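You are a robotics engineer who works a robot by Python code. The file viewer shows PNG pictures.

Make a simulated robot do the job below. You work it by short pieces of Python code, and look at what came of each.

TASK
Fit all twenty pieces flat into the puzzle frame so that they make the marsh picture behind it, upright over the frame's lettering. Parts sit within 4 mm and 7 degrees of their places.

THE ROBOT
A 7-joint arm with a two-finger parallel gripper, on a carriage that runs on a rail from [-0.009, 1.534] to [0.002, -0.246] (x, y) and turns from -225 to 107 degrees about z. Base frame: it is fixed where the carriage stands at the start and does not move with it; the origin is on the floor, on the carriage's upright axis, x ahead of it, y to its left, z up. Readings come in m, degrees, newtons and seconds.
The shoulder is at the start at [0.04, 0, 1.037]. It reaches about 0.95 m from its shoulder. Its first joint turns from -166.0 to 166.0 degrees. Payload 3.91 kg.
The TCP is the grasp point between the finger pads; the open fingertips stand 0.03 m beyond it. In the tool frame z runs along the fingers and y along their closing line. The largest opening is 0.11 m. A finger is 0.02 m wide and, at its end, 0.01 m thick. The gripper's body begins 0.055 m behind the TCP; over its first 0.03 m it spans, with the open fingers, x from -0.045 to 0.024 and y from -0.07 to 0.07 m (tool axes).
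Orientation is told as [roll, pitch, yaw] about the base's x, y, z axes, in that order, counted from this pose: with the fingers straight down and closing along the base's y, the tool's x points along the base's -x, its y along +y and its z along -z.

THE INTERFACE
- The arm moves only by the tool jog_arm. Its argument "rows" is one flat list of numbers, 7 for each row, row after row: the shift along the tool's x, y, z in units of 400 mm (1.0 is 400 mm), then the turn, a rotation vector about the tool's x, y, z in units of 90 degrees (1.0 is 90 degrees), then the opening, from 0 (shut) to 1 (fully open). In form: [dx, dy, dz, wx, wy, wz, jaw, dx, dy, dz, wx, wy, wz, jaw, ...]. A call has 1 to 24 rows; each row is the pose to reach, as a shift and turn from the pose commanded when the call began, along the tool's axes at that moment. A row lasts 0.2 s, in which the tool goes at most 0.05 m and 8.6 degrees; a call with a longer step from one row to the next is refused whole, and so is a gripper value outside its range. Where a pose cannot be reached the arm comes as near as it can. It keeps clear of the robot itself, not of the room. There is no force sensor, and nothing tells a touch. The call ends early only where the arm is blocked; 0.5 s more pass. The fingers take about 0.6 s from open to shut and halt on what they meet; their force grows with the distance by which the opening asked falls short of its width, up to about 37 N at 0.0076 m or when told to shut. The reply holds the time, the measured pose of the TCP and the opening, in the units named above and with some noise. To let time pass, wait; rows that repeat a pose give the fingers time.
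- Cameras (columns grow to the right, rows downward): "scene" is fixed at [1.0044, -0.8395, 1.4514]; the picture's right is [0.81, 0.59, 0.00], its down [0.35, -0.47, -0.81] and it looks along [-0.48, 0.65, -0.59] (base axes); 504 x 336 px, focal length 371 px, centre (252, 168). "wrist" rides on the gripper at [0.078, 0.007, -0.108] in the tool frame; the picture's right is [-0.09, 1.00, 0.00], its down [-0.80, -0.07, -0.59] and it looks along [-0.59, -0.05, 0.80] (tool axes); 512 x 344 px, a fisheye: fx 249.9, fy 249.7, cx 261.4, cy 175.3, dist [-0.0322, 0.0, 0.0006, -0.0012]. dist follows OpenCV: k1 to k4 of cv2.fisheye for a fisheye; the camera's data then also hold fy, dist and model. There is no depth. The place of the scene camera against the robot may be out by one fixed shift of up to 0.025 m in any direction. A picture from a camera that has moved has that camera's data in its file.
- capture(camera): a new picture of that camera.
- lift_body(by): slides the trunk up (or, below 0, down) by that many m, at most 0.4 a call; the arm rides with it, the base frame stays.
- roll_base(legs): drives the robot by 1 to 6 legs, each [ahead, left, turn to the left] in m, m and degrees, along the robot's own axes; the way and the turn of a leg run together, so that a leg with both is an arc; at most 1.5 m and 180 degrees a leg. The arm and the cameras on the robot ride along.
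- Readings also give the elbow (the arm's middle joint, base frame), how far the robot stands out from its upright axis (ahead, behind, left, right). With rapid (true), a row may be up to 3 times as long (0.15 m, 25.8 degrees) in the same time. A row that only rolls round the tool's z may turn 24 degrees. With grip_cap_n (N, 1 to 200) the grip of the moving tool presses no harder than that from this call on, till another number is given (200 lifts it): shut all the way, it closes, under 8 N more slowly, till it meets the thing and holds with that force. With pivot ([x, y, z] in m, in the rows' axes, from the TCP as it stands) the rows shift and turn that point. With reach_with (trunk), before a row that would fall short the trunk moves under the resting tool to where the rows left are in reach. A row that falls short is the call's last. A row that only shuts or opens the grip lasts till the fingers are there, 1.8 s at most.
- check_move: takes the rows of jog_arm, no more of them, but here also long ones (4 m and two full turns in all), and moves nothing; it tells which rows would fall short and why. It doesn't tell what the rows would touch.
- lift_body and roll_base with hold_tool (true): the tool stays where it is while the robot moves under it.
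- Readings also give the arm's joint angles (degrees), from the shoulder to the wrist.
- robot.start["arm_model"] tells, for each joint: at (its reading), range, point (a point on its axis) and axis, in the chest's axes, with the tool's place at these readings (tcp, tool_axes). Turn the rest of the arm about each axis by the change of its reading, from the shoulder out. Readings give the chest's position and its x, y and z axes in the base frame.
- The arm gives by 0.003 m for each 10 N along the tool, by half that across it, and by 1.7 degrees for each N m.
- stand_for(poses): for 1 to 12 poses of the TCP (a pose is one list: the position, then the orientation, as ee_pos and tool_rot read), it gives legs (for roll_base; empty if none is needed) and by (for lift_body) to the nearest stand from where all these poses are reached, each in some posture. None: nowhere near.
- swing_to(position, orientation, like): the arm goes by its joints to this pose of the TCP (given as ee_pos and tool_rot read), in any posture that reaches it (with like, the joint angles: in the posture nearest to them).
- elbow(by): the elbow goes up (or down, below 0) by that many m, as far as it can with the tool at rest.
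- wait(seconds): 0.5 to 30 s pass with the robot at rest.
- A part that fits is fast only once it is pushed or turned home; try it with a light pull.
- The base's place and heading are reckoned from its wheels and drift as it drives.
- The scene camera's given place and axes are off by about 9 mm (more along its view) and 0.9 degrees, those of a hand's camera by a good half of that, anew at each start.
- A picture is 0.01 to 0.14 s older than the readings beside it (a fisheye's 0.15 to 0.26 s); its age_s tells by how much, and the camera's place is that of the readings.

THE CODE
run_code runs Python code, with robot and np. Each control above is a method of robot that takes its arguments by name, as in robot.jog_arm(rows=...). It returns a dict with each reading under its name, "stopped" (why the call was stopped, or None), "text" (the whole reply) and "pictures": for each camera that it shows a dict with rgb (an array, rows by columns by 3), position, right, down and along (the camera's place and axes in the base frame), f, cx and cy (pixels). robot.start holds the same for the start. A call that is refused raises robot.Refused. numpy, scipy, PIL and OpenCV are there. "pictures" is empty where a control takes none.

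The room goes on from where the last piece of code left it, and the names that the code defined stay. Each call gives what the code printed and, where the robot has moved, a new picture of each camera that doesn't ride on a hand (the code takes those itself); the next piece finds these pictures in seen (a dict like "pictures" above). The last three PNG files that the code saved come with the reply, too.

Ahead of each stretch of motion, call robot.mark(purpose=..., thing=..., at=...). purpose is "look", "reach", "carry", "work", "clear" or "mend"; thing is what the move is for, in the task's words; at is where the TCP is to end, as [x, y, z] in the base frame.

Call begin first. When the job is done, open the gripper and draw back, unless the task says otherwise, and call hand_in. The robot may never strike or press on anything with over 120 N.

Request:
begin()

```text
The code runs in /workdir/runs/start0.
time_s: 0.0
ee_pos: [0.1562, -0.4095, 1.1751]
tool_rot: [-0.1, 0.1, 0.0]
grip_width: 0.1105
joint angles: [104.8, 4.9, 33.1, 97.1, -2.7, 78.8, -71.3]
elbow: [0.0446, -0.067, 1.4128]
trunk travel left (down, up): [-0.482, 0.108]
robot x, y, heading: [-0.0013, -0.0041, 0.0]
stands out: [0.209, 0.209, 1.745, 0.479]
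chest position: [0.0008, 0.0, 1.0378]
chest axes: [[1.0, 0.0, 0.0], [0.0, 1.0, 0.0], [0.0, 0.0, 1.0]]
at 0 s; pictures: scene
```

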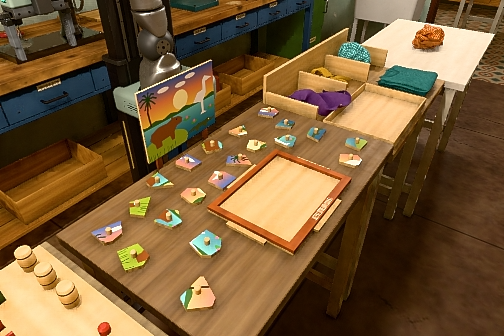

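```python
import numpy as np, cv2, json
from PIL import Image
print({k:(v if k not in('pictures',) else None) for k,v in robot.start.items()})
s=robot.capture(camera='scene'); w=robot.capture(camera='wrist')
for r in (s,w):
    for k,p in r['pictures'].items():
        print(k,{a:b for a,b in p.items() if a!='rgb'})
        Image.fromarray(p['rgb']).resize((p['rgb'].shape[1]*3,p['rgb'].shape[0]*3),Image.BICUBIC).save(k+'0.png')
print(w['text'])
```

```text
{'stopped': None, 'text': 'time_s: 0.0\nee_pos: [0.1562, -0.4095, 1.1751]\ntool_rot: [-0.1, 0.1, 0.0]\ngrip_width: 0.1105\njoint angles: [104.8, 4.9, 33.1, 97.1, -2.7, 78.8, -71.3]\nelbow: [0.0446, -0.067, 1.4128]\ntrunk travel left (down, up): [-0.482, 0.108]\nrobot x, y, heading: [-0.0013, -0.0041, 0.0]\nstands out: [0.209, 0.209, 1.745, 0.479]\nchest position: [0.0008, 0.0, 1.0378]\nchest axes: [[1.0, 0.0, 0.0], [0.0, 1.0, 0.0], [0.0, 0.0, 1.0]]', 'time_s': 0.0, 'ee_pos': [0.1562, -0.4095, 1.1751], 'tool_rot': [-0.1, 0.1, 0.0], 'grip_width': 0.1105, 'joint angles': [104.8, 4.9, 33.1, 97.1, -2.7, 78.8, -71.3], 'elbow': [0.0446, -0.067, 1.4128], 'trunk travel left (down, up)': [-0.482, 0.108], 'robot x, y, heading': [-0.0013, -0.0041, 0.0], 'stands out': [0.209, 0.209, 1.745, 0.479], 'chest position': [0.0008, 0.0, 1.0378], 'chest axes': [[1.0, 0.0, 0.0], [0.0, 1.0, 0.0], [0.0, 0.0, 1.0]], 'pictures': None, 'arm_model': {'at': [104.85, 4.86, 33.07, 97.13, -2.7, 78.8, -71.33], 'range': [[-164.0, 164.0], [-84.0, 118.0], [-147.0, 147.0], [2.0, 147.0], [-164.0, 164.0], [-115.0, 115.0], [-172.0, 172.0]], 'point': [[0.04, 0.0, -0.16], [0.04, 0.0, 0.0], [0.0375, -0.0093, 0.1136], [0.0436, -0.0669, 0.3759], [0.0804, -0.1815, 0.3906], [0.1572, -0.409, 0.3431], [0.1572, -0.409, 0.2731]], 'axis': [[0.0, 0.0, -1.0], [0.9666, -0.2562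, 0.0], [-0.0217, -0.082, 0.9964], [0.9493, 0.3109, 0.0463], [0.3138, -0.9294, -0.1942], [0.9474, 0.3199, 0.0], [0.0, -0.0001, -1.0]], 'slides': [False, False, False, False, False, False, False], 'tcp': [0.1572, -0.4091, 0.1381], 'tool_axes': [[-1.0, 0.0001, 0.0], [0.0001, 1.0, -0.0001], [0.0, -0.0001, -1.0]]}}
scene {'position': array([ 1.0044, -0.8395,  1.4514]), 'right': array([0.806 , 0.5919, 0.    ]), 'down': array([ 0.3475, -0.4732, -0.8095]), 'along': array([-0.4792,  0.6525, -0.5871]), 'f': 370.8, 'cx': 252.0, 'cy': 168.0, 'age_s': 0.12}
wrist {'position': array([ 0.0794, -0.4027,  1.2833]), 'right': array([8.94e-02, 9.96e-01, 3.00e-04]), 'down': array([ 0.8013, -0.0721,  0.594 ]), 'along': array([ 0.5916, -0.0529, -0.8045]), 'f': 249.9, 'cx': 261.4, 'cy': 175.3, 'fy': 249.7, 'dist': array([-0.0322,  0.    ,  0.0006, -0.0012]), 'model': 'fisheye', 'age_s': 0.183}
taken
at 0 s; pictures: scene0.png, wrist0.png
```

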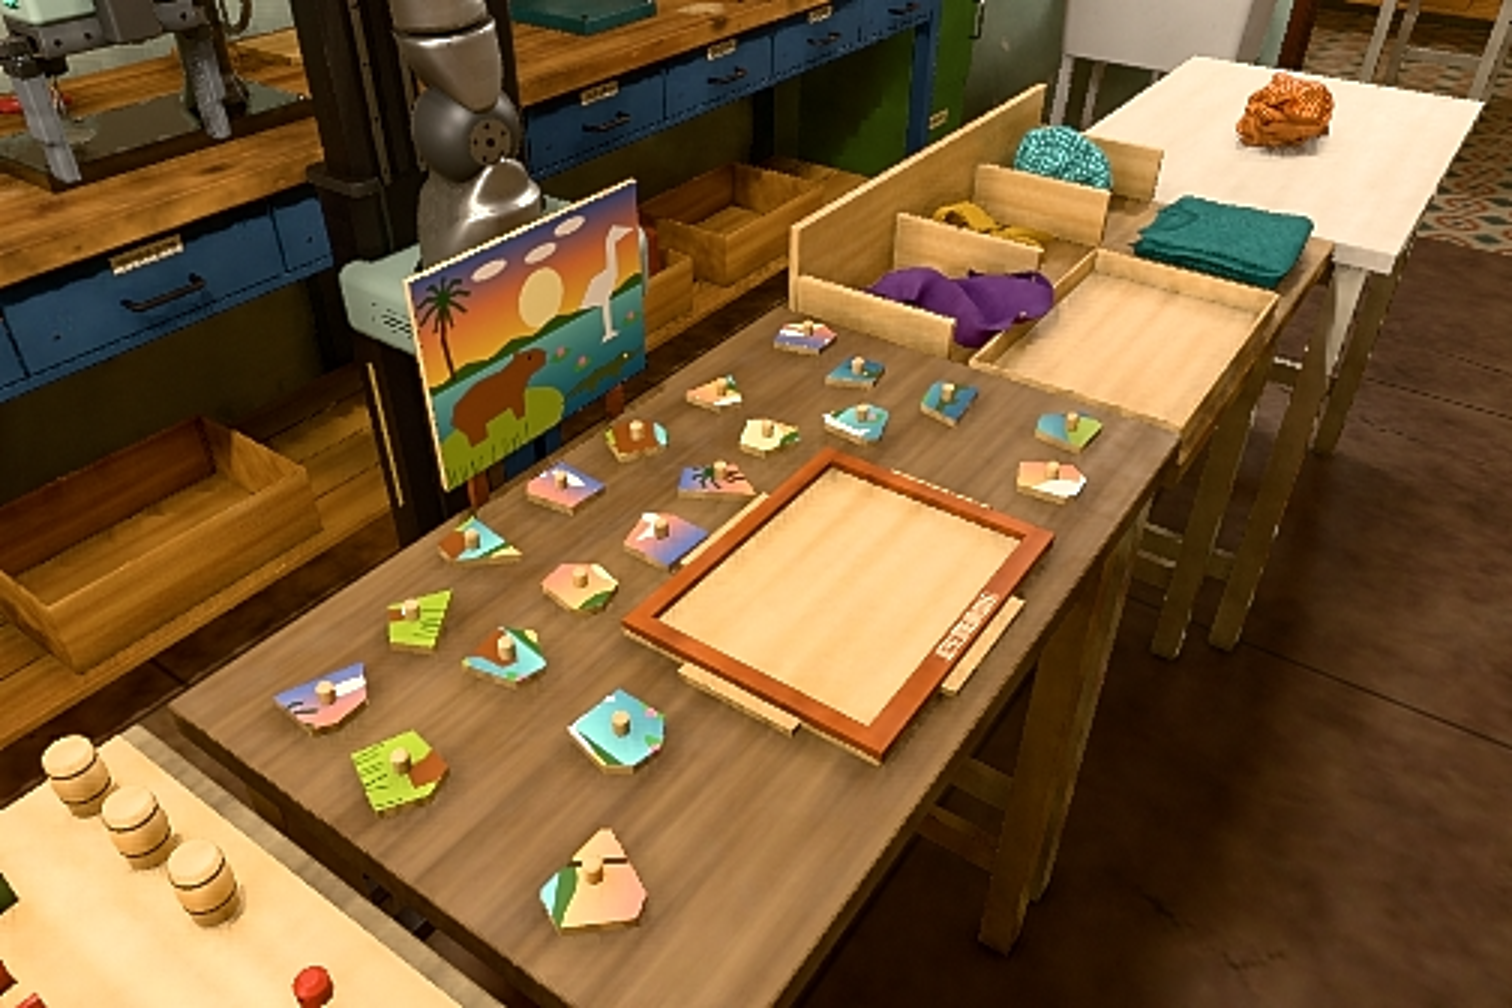

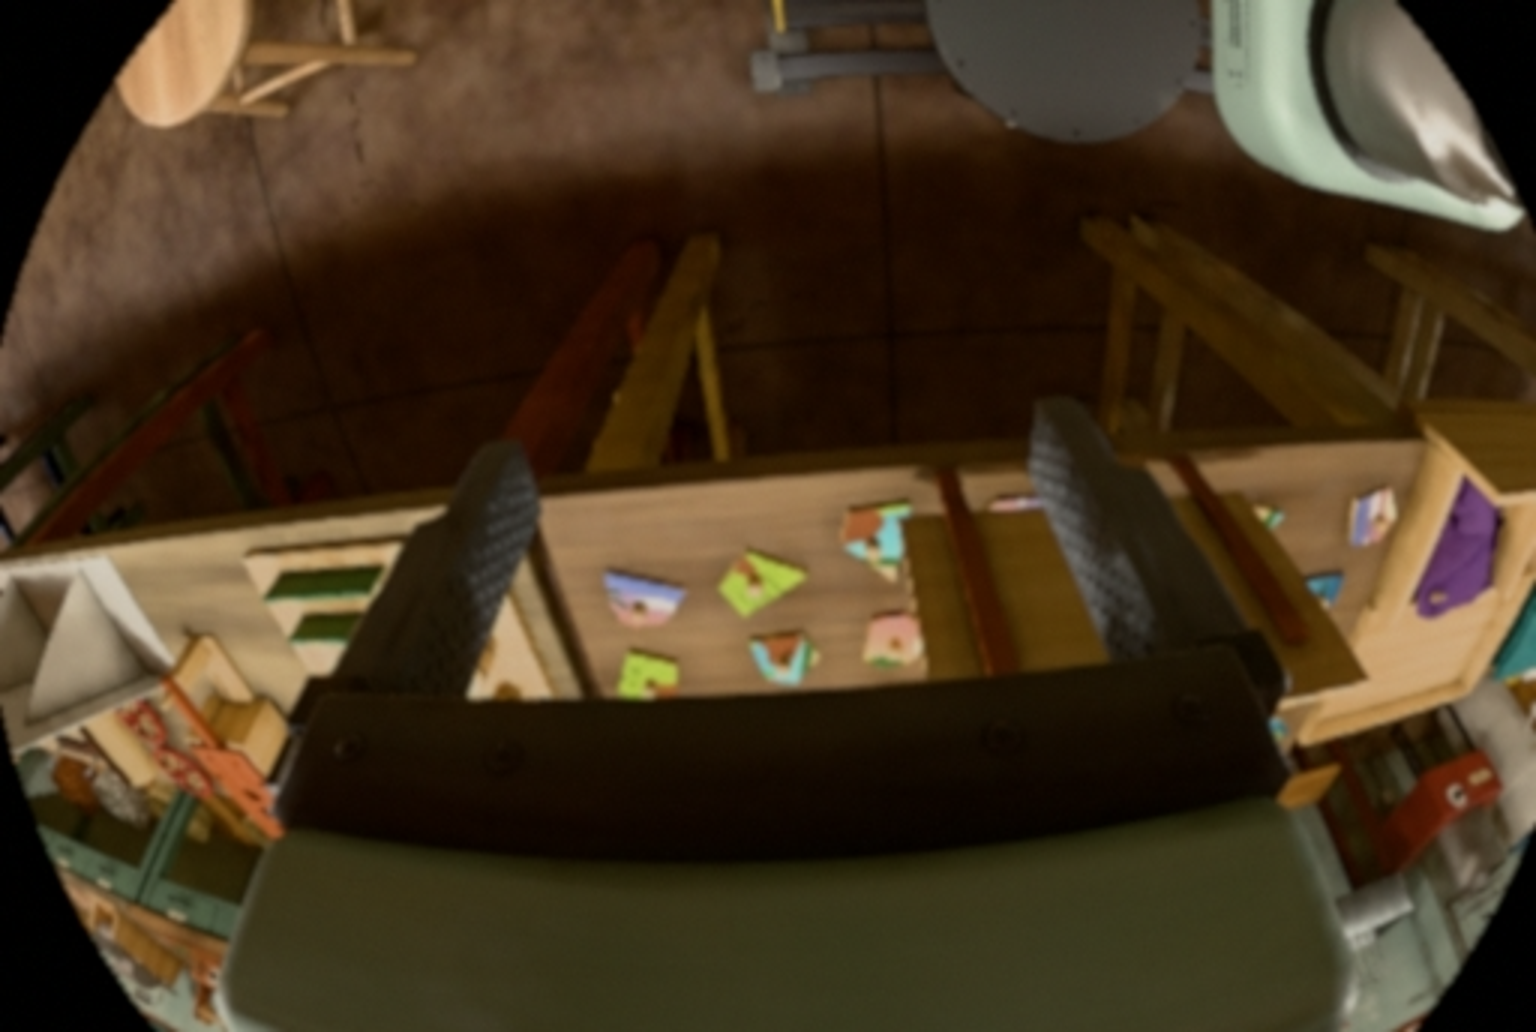

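```python
lib = r'''
import numpy as np, cv2
from PIL import Image, ImageDraw
from scipy.spatial.transform import Rotation as Rot
def camR(c): return np.array([c['right'],c['down'],c['along']]).T
def proj(c,P):
    P=np.asarray(P,float); q=(P-c['position'])@camR(c)
    if c.get('model')=='fisheye':
        r=np.hypot(q[...,0],q[...,1]); th=np.arctan2(r,q[...,2]); k=c['dist']
        td=th*(1+k[0]*th**2+k[1]*th**4+k[2]*th**6+k[3]*th**8); s=td/np.maximum(r,1e-12)
        return np.stack([c['f']*q[...,0]*s+c['cx'],c['fy']*q[...,1]*s+c['cy']],-1)
    return np.stack([c['f']*q[...,0]/q[...,2]+c['cx'],c['f']*q[...,1]/q[...,2]+c['cy']],-1)
def ray(c,uv):
    uv=np.asarray(uv,float)
    x=(uv[...,0]-c['cx'])/c['f']; y=(uv[...,1]-c['cy'])/c.get('fy',c['f'])
    if c.get('model')=='fisheye':
        td=np.hypot(x,y); th=td.copy(); k=c['dist']
        for _ in range(12):
            th=td/(1+k[0]*th**2+k[1]*th**4+k[2]*th**6+k[3]*th**8)
        s=np.sin(th)/np.maximum(td,1e-12); d=np.stack([x*s,y*s,np.cos(th)],-1)
    else:
        d=np.stack([x,y,np.ones_like(x)],-1); d/=np.linalg.norm(d,axis=-1,keepdims=True)
    return d@camR(c).T
def onz(c,uv,z):
    d=ray(c,uv); t=(z-c['position'][2])/d[...,2]
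    return c['position']+d*t[...,None]
def tri(cs,uvs):
    A=np.zeros((3,3));b=np.zeros(3);ds=[]
    for c,uv in zip(cs,uvs):
        d=ray(c,uv);M=np.eye(3)-np.outer(d,d);A+=M;b+=M@c['position'];ds.append(M)
    p=np.linalg.solve(A,b)
    return p,[np.linalg.norm(M@(p-c['position'])) for M,c in zip(ds,cs)]
def ortho(c,z,x0,x1,y0,y1,res,img=None,interp=cv2.INTER_CUBIC):
    # rows = +x, columns = +y  (the picture is upright)
    X,Y=np.meshgrid(np.arange(x0,x1,res),np.arange(y0,y1,res),indexing='ij')
    uv=proj(c,np.stack([X,Y,np.full_like(X,z)],-1)).astype(np.float32)
    im=c['rgb'] if img is None else img
    return cv2.remap(im.astype(np.float32),uv[...,0],uv[...,1],interp)
def save(im,name,k=1):
    im=np.clip(im,0,255).astype(np.uint8)
    if k!=1: im=cv2.resize(im,None,fx=k,fy=k,interpolation=cv2.INTER_CUBIC)
    Image.fromarray(im).save(name)
'''
open('lib.py','w').write(lib); exec(lib)
def shot(cam,n=4):
    rs=[robot.capture(camera=cam) for _ in range(n)]
    ps=[r['pictures'][cam] for r in rs]
    c=dict(ps[-1]); c['rgb']=np.mean([p['rgb'].astype(np.float32) for p in ps],0)
    for k in('position','right','down','along'): c[k]=np.mean([p[k] for p in ps],0)
    c['ee']=np.mean([r['ee_pos'] for r in rs],0); c['rot']=np.array(rs[-1]['tool_rot']); c['rots']=[r['tool_rot'] for r in rs]; c['ees']=[r['ee_pos'] for r in rs]
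    c['poss']=[p['position'] for p in ps]; c['t']=rs[-1]['time_s']
    c['std']=np.std([p['rgb'].astype(np.float32) for p in ps],0).mean()
    return c
S0=shot('scene',12); W0=shot('wrist',8)
print(S0['std'],W0['std'],W0['ees'],W0['rots'],W0['poss'],W0['t'])
f=lambda u,v:np.array([(u+.5)/3-.5,(v+.5)/3-.5])
for a,b in [((325,688),(640,607)),((411,607),(755,578)),((505,648),(781,657)),((580,573),(897,642)),((471,537),(871,547)),((808,328),(1383,522))]:
    print(tri([S0,W0],[f(*a),f(*b)]))
save(S0['rgb'],'s.png',3)
```

```text
Traceback (most recent call last):
  File "code2", line 55, in <module>
    S0=shot('scene',12); W0=shot('wrist',8)
  File "code2", line 51, in shot
    c['ee']=np.mean([r['ee_pos'] for r in rs],0); c['rot']=np.array(rs[-1]['tool_rot']); c['rots']=[r['tool_rot'] for r in rs]; c['ees']=[r['ee_pos'] for r in rs]
                     ~^^^^^^^^^^
KeyError: 'ee_pos'
at 0 s; pictures: none, as the robot has not moved
```

```python
r=robot.capture(camera='wrist'); print({k:v for k,v in r.items() if k!='pictures'})
def shot(cam,n=4):
    rs=[robot.capture(camera=cam) for _ in range(n)]
    ps=[r['pictures'][cam] for r in rs]
    c=dict(ps[-1]); c['rgb']=np.mean([p['rgb'].astype(np.float32) for p in ps],0)
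    for k in('position','right','down','along'): c[k]=np.mean([p[k] for p in ps],0)
    c['poss']=np.array([p['position'] for p in ps])
    c['std']=np.std([p['rgb'].astype(np.float32) for p in ps],0).mean()
    return c
S0=shot('scene',12); W0=shot('wrist',8)
print(S0['std'],W0['std'],W0['poss'])
f=lambda u,v:np.array([(u+.5)/3-.5,(v+.5)/3-.5])
for a,b in [((325,688),(640,607)),((411,607),(755,578)),((505,648),(781,657)),((580,573),(897,642)),((471,537),(871,547)),((808,328),(1383,522))]:
    print(tri([S0,W0],[f(*a),f(*b)]))
save(S0['rgb'],'s.png',3)
```

```text
{'stopped': None, 'text': 'taken', 'taken': ''}
0.7167439 2.6816695 [[ 0.0794 -0.4027  1.2833]
 [ 0.0794 -0.4027  1.2833]
 [ 0.0794 -0.4027  1.2833]
 [ 0.0794 -0.4027  1.2833]
 [ 0.0794 -0.4027  1.2833]
 [ 0.0794 -0.4027  1.2833]
 [ 0.0794 -0.4027  1.2833]
 [ 0.0794 -0.4027  1.2833]]
(array([ 0.43028377, -0.55445915,  0.88377132]), [np.float64(0.014262939650916916), np.float64(0.014262939650916821)])
(array([ 0.40843363, -0.46379778,  0.8850004 ]), [np.float64(0.011325258760778873), np.float64(0.01132525876077892)])
(array([ 0.49511735, -0.45147786,  0.879948  ]), [np.float64(0.008999589439467728), np.float64(0.008999589439467794)])
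(array([ 0.48258864, -0.36036614,  0.8853351 ]), [np.float64(0.006972297552879309), np.float64(0.006972297552879406)])
(array([ 0.38345385, -0.3817942 ,  0.89135568]), [np.float64(0.009719487427902733), np.float64(0.009719487427902804)])
(array([0.4024503 , 0.0745873 , 0.89751418]), [np.float64(0.0008998656685530297), np.float64(0.0008998656685530016)])
at 0 s; pictures: s.png
```

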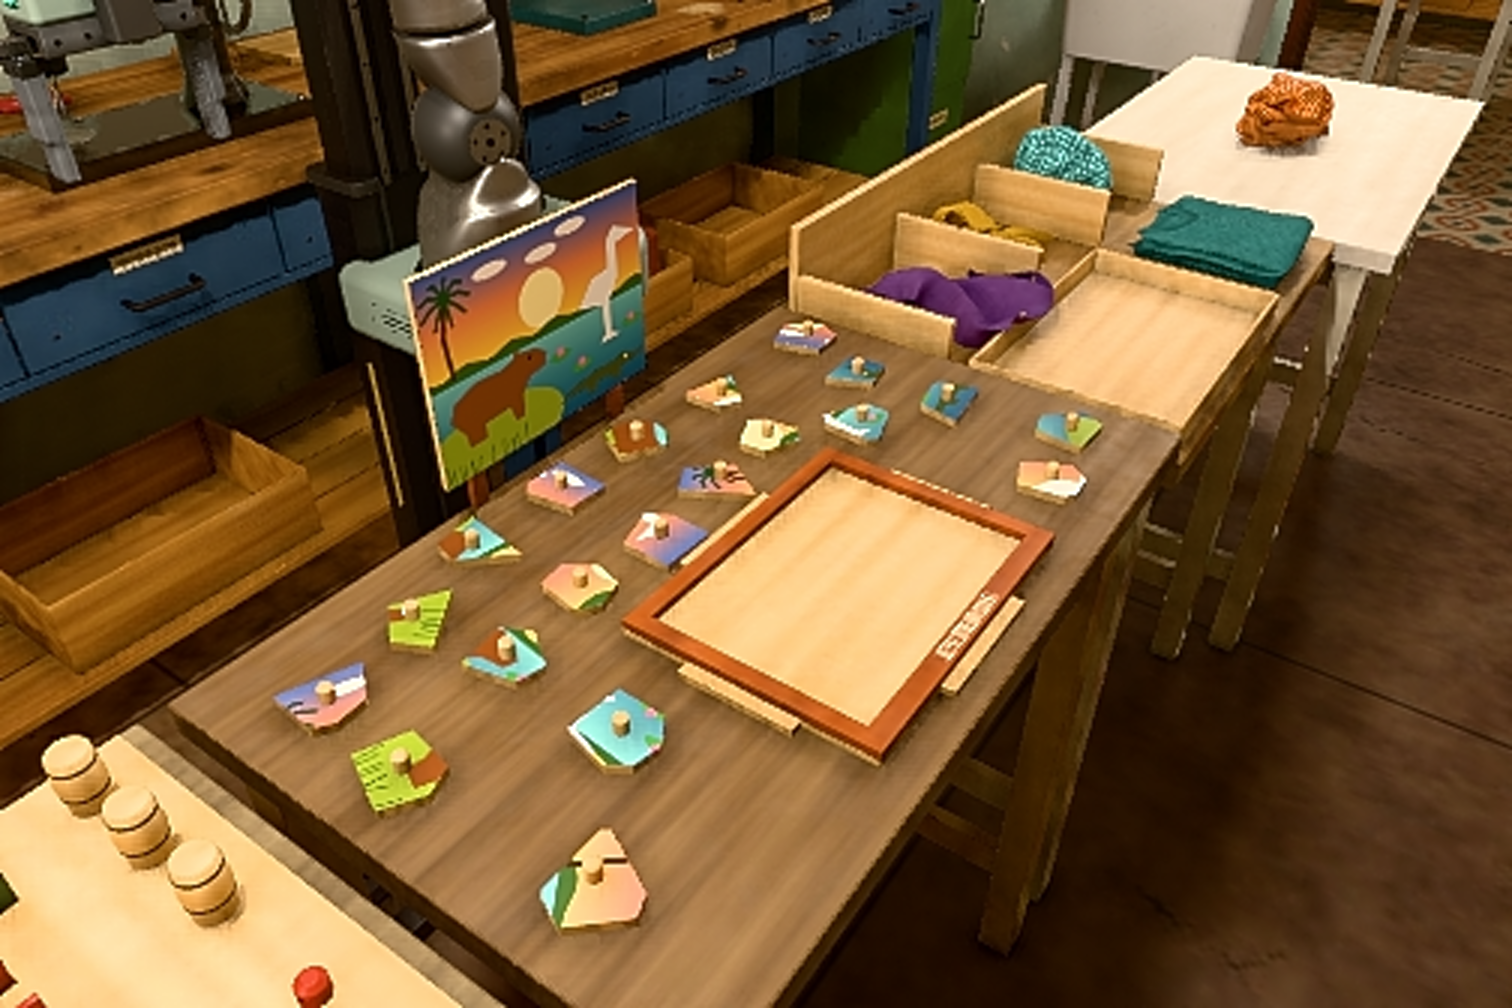

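```python
o=ortho(S0,0.875,0.28,0.86,-0.70,0.20,0.0006)
save(o,'o.png')
cs=np.array([f(408,281),f(633,183),f(643,366),f(446,489)],np.float32)
H=cv2.getPerspectiveTransform(np.array([[0,0],[1000,0],[1000,750],[0,750]],np.float32),cs)
ref=cv2.warpPerspective(S0['rgb'],H,(1000,750),flags=cv2.INTER_CUBIC|cv2.WARP_INVERSE_MAP)
save(ref,'ref.png')
for p in [(623,625),(832,448),(1053,536),(882,756),(657,617),(835,467),(1021,540),(868,727),(475,515),(614,415)]:
    print(p,onz(S0,f(*p),0.875).round(3))
for p in [((446,489),(905,518)),((408,281),(930,690))]: print(tri([S0,W0],[f(*p[0]),f(*p[1])]))
print(tri([S0,W0],[f(633,183),f(1366,678)]),tri([S0,W0],[f(643,366),f(1240,493)]))
```

```text
(623, 625) [ 0.544 -0.386  0.875]
(832, 448) [ 0.537 -0.082  0.875]
(1053, 536) [ 0.763 -0.086  0.875]
(882, 756) [ 0.772 -0.381  0.875]
(657, 617) [ 0.559 -0.364  0.875]
(835, 467) [ 0.557 -0.108  0.875]
(1021, 540) [ 0.744 -0.107  0.875]
(868, 727) [ 0.751 -0.364  0.875]
(475, 515) [ 0.345 -0.356  0.875]
(614, 415) [ 0.329 -0.16   0.875]
(array([ 0.34229344, -0.36495949,  0.91555901]), [np.float64(0.012450634457768504), np.float64(0.012450634457768606)])
(array([ 0.31545731, -0.36084089,  1.08570977]), [np.float64(0.004077027551077807), np.float64(0.004077027551077688)])
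(array([ 0.34032509, -0.12377625,  1.09910067]), [np.float64(0.0029943548556129245), np.float64(0.0029943548556129076)]) (array([ 0.34208633, -0.12390407,  0.92145609]), [np.float64(0.0035175791983111594), np.float64(0.0035175791983111746)])
at 0 s; pictures: o.png, ref.png
```

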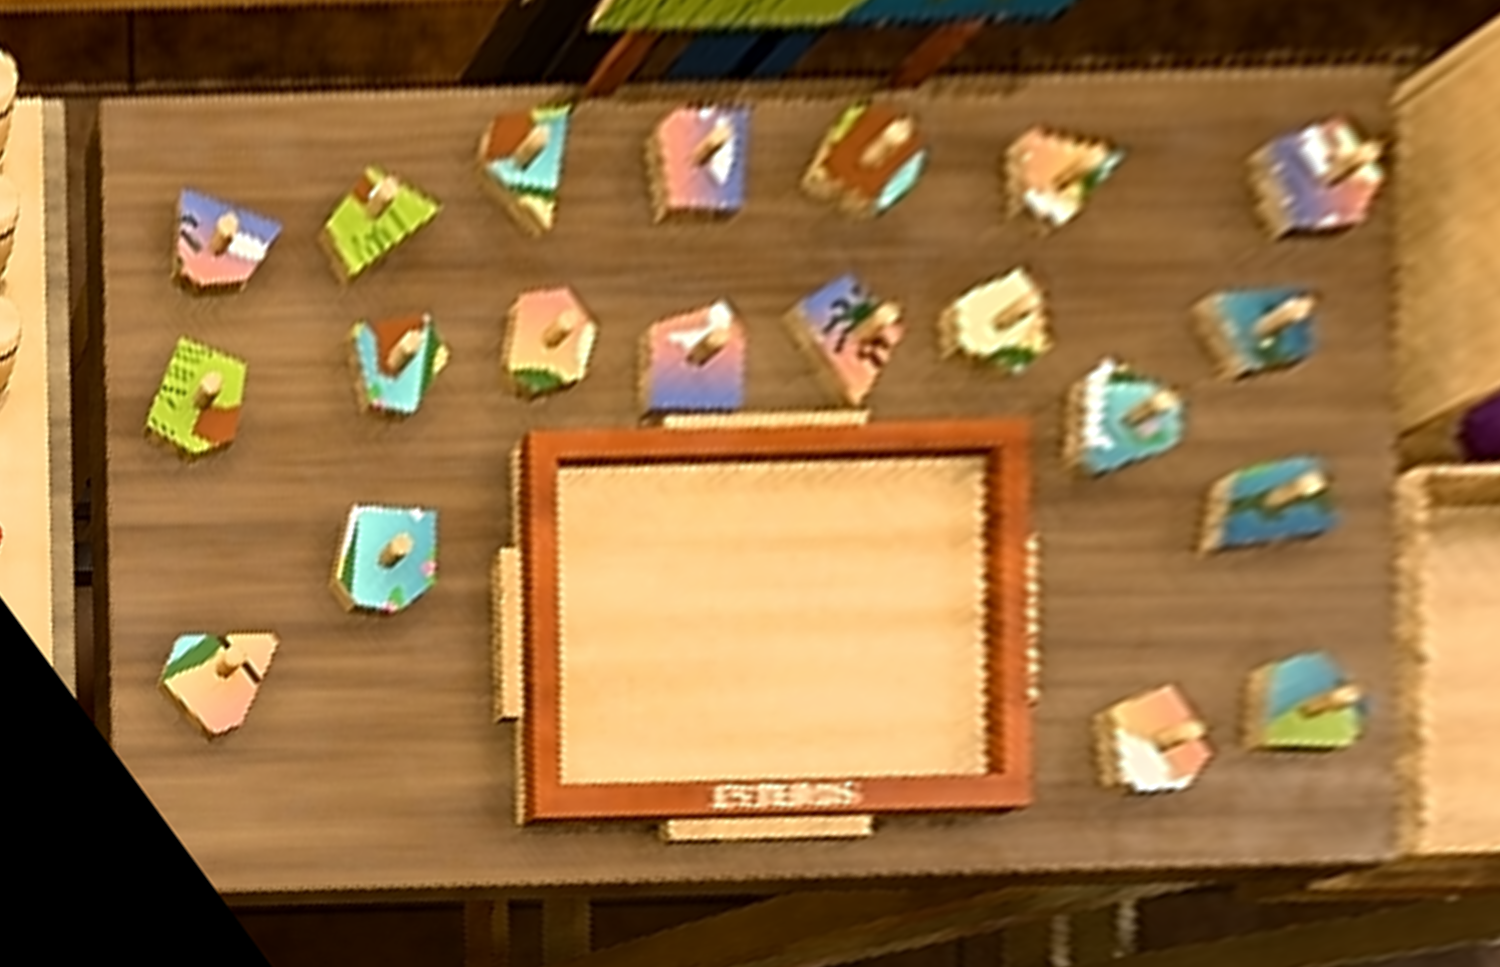

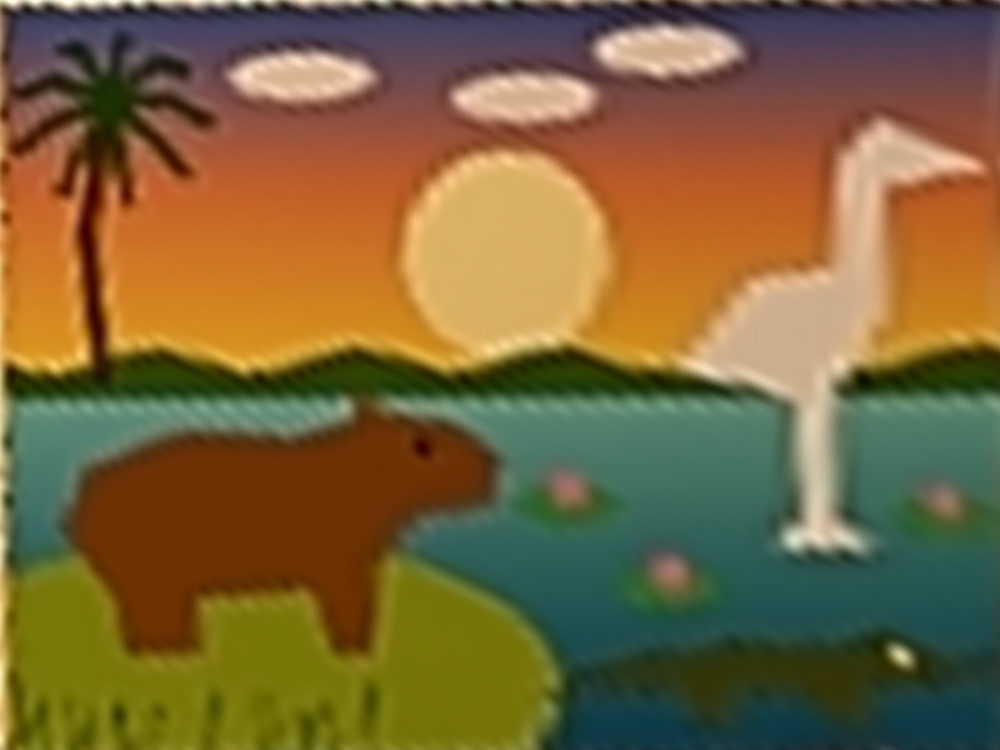

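```python
AM=robot.start['arm_model']
def fk(q,chest=np.zeros(3),pts=False):
    R=np.eye(3);t=np.zeros(3);P=[]
    for i in range(7):
        a=np.array(AM['axis'][i]);a=a/np.linalg.norm(a);p=np.array(AM['point'][i])
        P.append(R@p+t+chest)
        Ri=Rot.from_rotvec(a*np.radians(q[i]-AM['at'][i])).as_matrix()
        t=R@(p-Ri@p)+t;R=R@Ri
    T=R@np.array(AM['tcp'])+t+chest; RT=R@np.array(AM['tool_axes']).T
    return (T,RT,np.array(P)) if pts else (T,RT)
for q4 in (2,5,10,15,20,30,40):
    T,RT,P=fk([0,0,0,q4,0,0,0],pts=True); print(q4,np.linalg.norm(P[5]-P[1]).round(4))
print(fk([0,0,0,0,0,0,0],pts=True))
for poses in ([[0.68,-0.57,0.905,0,0,0],[0.70,0.085,0.905,0,0,0],[0.73,-0.34,0.905,0,0,0]],[[0.68,-0.57,0.905,0,0,0],[0.73,-0.13,0.905,0,0,0],[0.73,-0.34,0.905,0,0,0]]):
    try: print(robot.stand_for(poses=poses))
    except Exception as e: print(e)
import inspect
print([m for m in dir(robot) if not m.startswith('_')])
```

```text
2 0.7411
5 0.7425
10 0.7437
15 0.7435
20 0.7418
30 0.7343
40 0.7212
(array([ 3.99729421e-02, -1.47710631e-04,  9.44923053e-01]), array([[ 1.00000000e+00,  5.23191387e-05,  1.83712870e-05],
       [-5.23178671e-05,  1.00000001e+00, -6.91594670e-05],
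       [-1.83849053e-05,  6.91585061e-05,  1.00000000e+00]]), array([[ 4.00000000e-02,  0.00000000e+00, -1.60000000e-01],
       [ 4.00000000e-02,  0.00000000e+00,  0.00000000e+00],
       [ 3.99711390e-02, -3.38432710e-05,  1.14007447e-01],
       [ 7.78034917e-02, -2.63546402e-06,  3.79949118e-01],
       [ 3.99777883e-02, -2.32432699e-05,  4.95156347e-01],
       [ 3.99625572e-02, -4.92727498e-05,  7.39923051e-01],
       [ 3.99704751e-02, -5.18741037e-05,  8.09923050e-01]]))
{'stopped': None, 'text': 'legs: None\nby: None', 'legs': None, 'by': None, 'pictures': {}}
{'stopped': None, 'text': 'legs: None\nby: None', 'legs': None, 'by': None, 'pictures': {}}
['Refused', 'start']
at 0 s; pictures: scene
```

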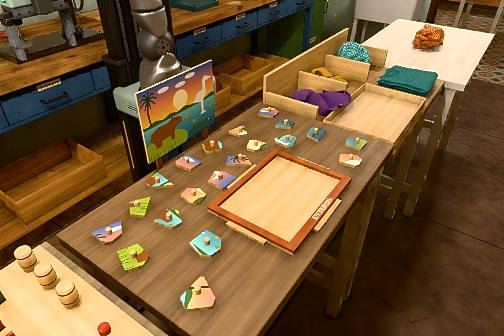

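```python
for p in ([0.68,-0.57],[0.64,-0.57],[0.70,0.085],[0.73,-0.34],[0.73,-0.13],[0.70,-0.13],[0.76,-0.13],[0.78,-0.13],[0.6,-0.24],[0.5,-0.24]):
    r=robot.stand_for(poses=[p+[0.905,0,0,0]]); print(p,r['legs'],r['by'])
```

```text
[0.68, -0.57] None None
[0.64, -0.57] [[0.0015, -0.2505, 0.0]] 0.0
[0.7, 0.085] [] 0.0
[0.73, -0.34] [[0.0015, -0.2505, 0.0]] 0.0
[0.73, -0.13] [[0.0004, -0.069, 0.0]] 0.0
[0.7, -0.13] [[0.0004, -0.069, 0.0]] 0.0
[0.76, -0.13] None None
[0.78, -0.13] None None
[0.6, -0.24] [[0.0004, -0.069, 0.0]] 0.0
[0.5, -0.24] [] 0.0
at 0 s; pictures: scene
```

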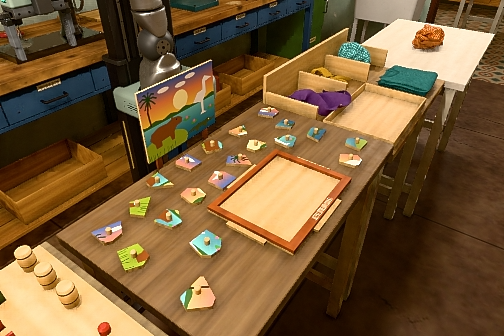

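```python
robot.mark(purpose='reach',thing='puzzle pieces',at=[0.157,-0.648,1.275])
r=robot.lift_body(by=0.10); print(r['text'])
r=robot.roll_base(legs=[[0.0014,-0.238,0]]); print(r['text']); print(r.keys())
LAST=r
```

```text
time_s: 1.8
ee_pos: [0.1584, -0.4075, 1.2738]
tool_rot: [-0.1, 0.1, 0.0]
grip_width: 0.1105
joint angles: [105.4, 4.9, 33.7, 97.2, -2.8, 78.7, -71.2]
elbow: [0.0426, -0.067, 1.5143]
trunk travel left (down, up): [-0.582, 0.008]
robot x, y, heading: [-0.0013, -0.0041, 0.0]
stands out: [0.209, 0.209, 1.745, 0.479]
chest position: [-0.0005, -0.0016, 1.1382]
chest axes: [[1.0, 0.0, 0.0], [0.0, 1.0, 0.0], [0.0, 0.0, 1.0]]
time_s: 3.9
ee_pos: [0.1585, -0.6463, 1.2754]
tool_rot: [-0.1, 0.1, -0.1]
grip_width: 0.1105
joint angles: [105.4, 4.9, 33.7, 97.2, -2.8, 78.7, -71.2]
elbow: [0.0446, -0.3065, 1.5154]
trunk travel left (down, up): [-0.583, 0.007]
robot x, y, heading: [0.0054, -0.2382, -0.2]
stands out: [0.209, 0.209, 1.983, 0.479]
chest position: [0.0019, -0.2374, 1.1381]
chest axes: [[1.0, -0.0014, 0.0], [0.0014, 1.0, -0.0002], [0.0, 0.0002, 1.0]]
dict_keys(['stopped', 'text', 'time_s', 'ee_pos', 'tool_rot', 'grip_width', 'joint angles', 'elbow', 'trunk travel left (down, up)', 'robot x, y, heading', 'stands out', 'chest position', 'chest axes', 'pictures'])
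at 4 s; pictures: scene
```

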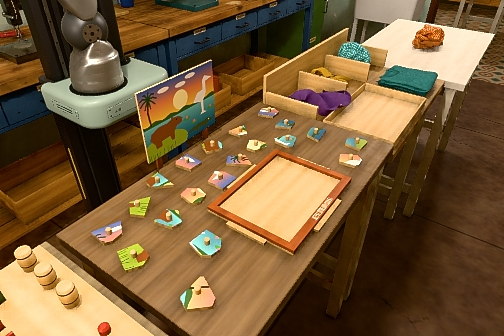

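```python
R0=np.diag([-1.,1,-1])
def Rof(yaw,tx=0,ty=0):  # yaw about z, then a lean about base x,y (deg)
    return Rot.from_rotvec(np.radians([tx,ty,0])).as_matrix()@Rot.from_euler('z',yaw,degrees=True).as_matrix()@R0
def Rread(rot): return Rot.from_euler('xyz',rot,degrees=True).as_matrix()@R0
# state: x,y,z,yaw,tx,ty,opening(m)
CMD=np.array([0.1585,-0.6467,1.2755,-0.05,0,0,0.11])
LOG=[]
def plan(wps,start=None,win=0.5):
    # wps: (state7, speed m/s); piecewise linear in time, then smoothed
    p=np.array(CMD if start is None else start,float);T=[0];P=[p]
    for w,v in wps:
        w=np.array(w,float);d=w-P[-1]
        dt=max(np.linalg.norm(d[:3])/v,np.linalg.norm(d[3:6])/41.,0.05)
        T.append(T[-1]+dt);P.append(w)
    T=np.array(T);P=np.array(P)
    n=int(np.ceil((T[-1]+win)/0.2-1e-6));T=T*((n*0.2-win)/T[-1])
    out=[]
    for k in range(1,n+1):
        ts=np.linspace(k*0.2-win,k*0.2,21)
        out.append([np.interp(ts,T,P[:,j]).mean() for j in range(7)])
    out=np.array(out);out[-1]=P[-1]
    return out
def torows(path,c):
    Rc=Rof(*c[3:6]);rows=[]
    for s in path:
        d=Rc.T@(s[:3]-c[:3])/0.4
        w=Rot.from_matrix(Rc.T@Rof(*s[3:6])).as_rotvec()/(np.pi/2)
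        rows+=list(d)+list(w)+[float(np.clip(s[6]/0.11,0,1))]
    return [float(x) for x in rows]
def run(path,quiet=False,**kw):
    global CMD,LAST
    path=np.array(path,float);i=0
    while i<len(path):
        n=len(path)-i
        if n>24: n=min(24,int(np.ceil(n/2)))
        while abs(path[i+n-1][3]-CMD[3])>178: n-=1
        r=robot.jog_arm(rows=torows(path[i:i+n],CMD),**kw);LAST=r
        CMD=path[i+n-1].copy();i+=n
        LOG.append((CMD.copy(),{k:v for k,v in r.items() if k not in('pictures','text')}))
        e=np.array(r['ee_pos'])-CMD[:3]
        er=np.degrees(Rot.from_matrix(Rread(r['tool_rot'])@Rof(*CMD[3:6]).T).as_rotvec())
        if not quiet: print('t',r['time_s'],'cmd',CMD.round(4).tolist(),'err mm',(e*1e3).round(1),'deg',er.round(2),'grip',r['grip_width'],'q',r['joint angles'],'elbow',r['elbow'],'chest z',r['chest position'][2])
        if r['stopped'] or np.linalg.norm(e)>0.006:
            print(r['text']); raise RuntimeError('stopped: %s'%r['stopped'])
    return r
def check(path):
    path=np.array(path); idx=np.unique(np.linspace(0,len(path)-1,min(24,len(path))).round().astype(int))
    r=robot.check_move(rows=torows(path[idx],CMD)); print(r['text']); return r
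VIEWS=[]
def look(n=6,name=None,k=3):
    c=shot('wrist',n);c['cmd']=CMD.copy();c['read']={a:b for a,b in LAST.items() if a not in('pictures','text')};c['id']=len(VIEWS);VIEWS.append(c)
    if name: save(c['rgb'],name,k)
    return c
path=plan([([0.53,-0.56,1.02,90,0,0,0.11],0.22)])
print(len(path)); check(path)
```

```text
14
every row is in reach
at 4 s; pictures: scene
```

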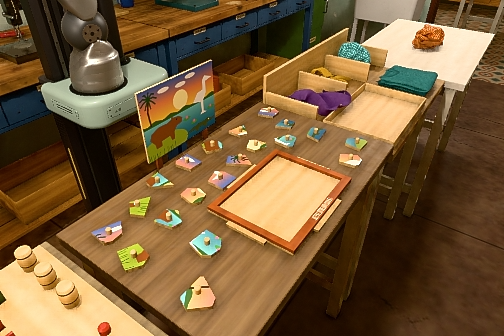

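```python
robot.mark(purpose='look',thing='puzzle pieces',at=[0.53,-0.56,1.0])
run(plan([([0.53,-0.56,1.0,90,0,0,0.11],0.22)]))
c=look(8,'w.png'); print(c['poss'],c['position'],c['along'])
save(ortho(c,0.875,0.28,0.86,-0.70,-0.2,0.0006),'o.png')
```

```text
t 7.2 cmd [0.53, -0.56, 1.0, 90.0, 0.0, 0.0, 0.11] err mm [-0.7 -0.2 -1.6] deg [-0.1 -0.1  0.1] grip 0.1105 q [61.5, 49.6, 44.4, 87.4, -38.5, 59.1, -97.1] elbow [0.2131, -0.4962, 1.3615] chest z 1.1373
[[ 0.5225 -0.6377  1.1071]
 [ 0.5225 -0.6377  1.1071]
 [ 0.5225 -0.6377  1.1071]
 [ 0.5225 -0.6377  1.1071]
 [ 0.5225 -0.6377  1.1071]
 [ 0.5225 -0.6377  1.1071]
 [ 0.5225 -0.6377  1.1071]
 [ 0.5225 -0.6377  1.1071]] [ 0.5225 -0.6377  1.1071] [ 0.0509  0.5901 -0.8058]
at 7 s; pictures: scene, w.png, o.png
```

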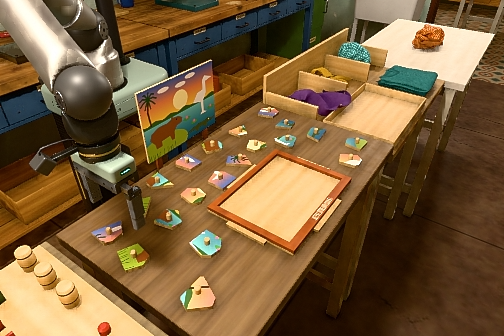

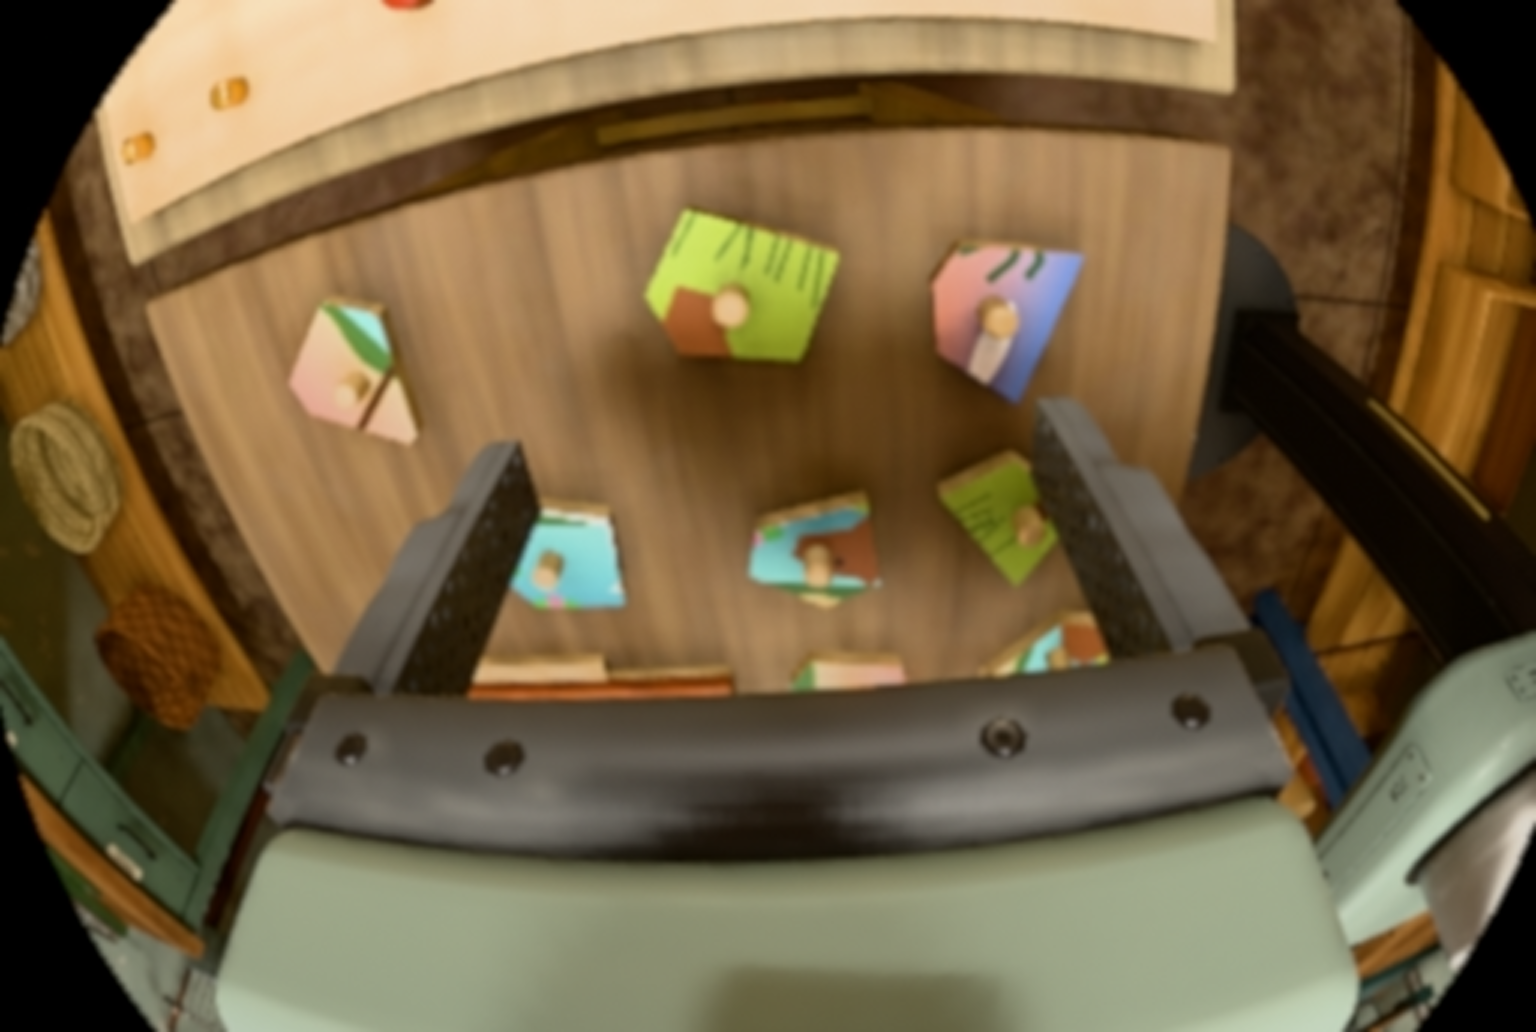

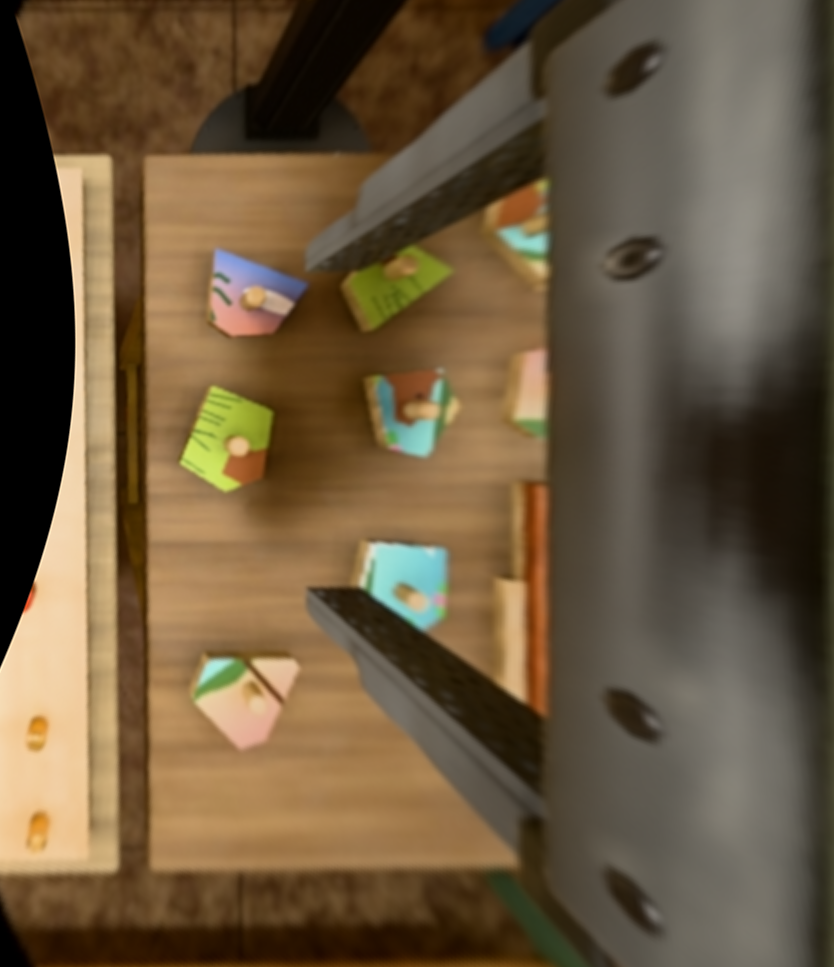

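```python
for a,b,s in [((1000,320),(640,607),(325,686)),((1028,527),(755,578),(411,604)),((818,570),(781,657),(505,646)),((1083,253),(604,573),(276,697)),((1018,402),(686,589),(364,663)),((1018,583),(806,577),(452,590))]:
    print(tri([c,W0],[f(*a),f(*b)]),tri([c,S0],[f(*a),f(*s)]))
```

```text
(array([ 0.45419569, -0.54601126,  0.86563363]), [np.float64(0.002362981387281596), np.float64(0.002362981387281686)]) (array([ 0.47423098, -0.58094659,  0.93519496]), [np.float64(0.009464421437370732), np.float64(0.009464421437370744)])
(array([ 0.43515829, -0.4541943 ,  0.863851  ]), [np.float64(0.0033053391248869138), np.float64(0.003305339124886878)]) (array([ 0.46339991, -0.50955648,  0.94076705]), [np.float64(0.0003621500225970531), np.float64(0.00036215002259695176)])
(array([ 0.52298957, -0.44218923,  0.86454981]), [np.float64(0.005313205501841704), np.float64(0.005313205501841811)]) (array([ 0.52533963, -0.48274886,  0.91768906]), [np.float64(0.0016791046713297375), np.float64(0.0016791046713296011)])
(array([ 0.42231699, -0.56884256,  0.85997218]), [np.float64(0.001709810695856422), np.float64(0.0017098106958563562)]) (array([ 0.44614636, -0.59751521,  0.92232484]), [np.float64(0.012368215447748378), np.float64(0.012368215447748496)])
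(array([ 0.44392463, -0.50915225,  0.85926766]), [np.float64(0.0017600339271662386), np.float64(0.0017600339271662579)]) (array([ 0.46611222, -0.54989269,  0.92532741]), [np.float64(0.006826241625827966), np.float64(0.006826241625828029)])
(array([ 0.43674918, -0.41883185,  0.86198671]), [np.float64(0.0005495773243661548), np.float64(0.0005495773243660635)]) (array([ 0.45751598, -0.4713709 ,  0.92317832]), [np.float64(0.0013113010413985792), np.float64(0.0013113010413985614)])
at 7 s; pictures: none, as the robot has not moved
```

```python
robot.mark(purpose='look',thing='puzzle pieces',at=[0.52,-0.33,0.975])
run(plan([([0.545,-0.445,0.975,90,0,0,0.11],0.2)],win=0.4)); c1=look(8)
run(plan([([0.52,-0.335,0.975,90,0,0,0.11],0.2)],win=0.4)); c2=look(8)
save(c1['rgb'],'w1.png',3);save(c2['rgb'],'w2.png',3)
```

```text
t 8.6 cmd [0.545, -0.445, 0.975, 90.0, 0.0, 0.0, 0.11] err mm [0.9 0.4 1.1] deg [-0.2 -0.1  0. ] grip 0.1105 q [52.9, 47.0, 44.0, 97.6, -40.2, 52.4, -82.3] elbow [0.2414, -0.4572, 1.3777] chest z 1.1387
t 9.9 cmd [0.52, -0.335, 0.975, 90.0, 0.0, 0.0, 0.11] err mm [0.1 0.4 1.4] deg [-0.2 -0.2  0. ] grip 0.1105 q [45.2, 40.6, 44.2, 109.4, -39.2, 46.3, -69.4] elbow [0.2501, -0.4109, 1.4072] chest z 1.1387
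at 10 s; pictures: scene, w1.png, w2.png
```

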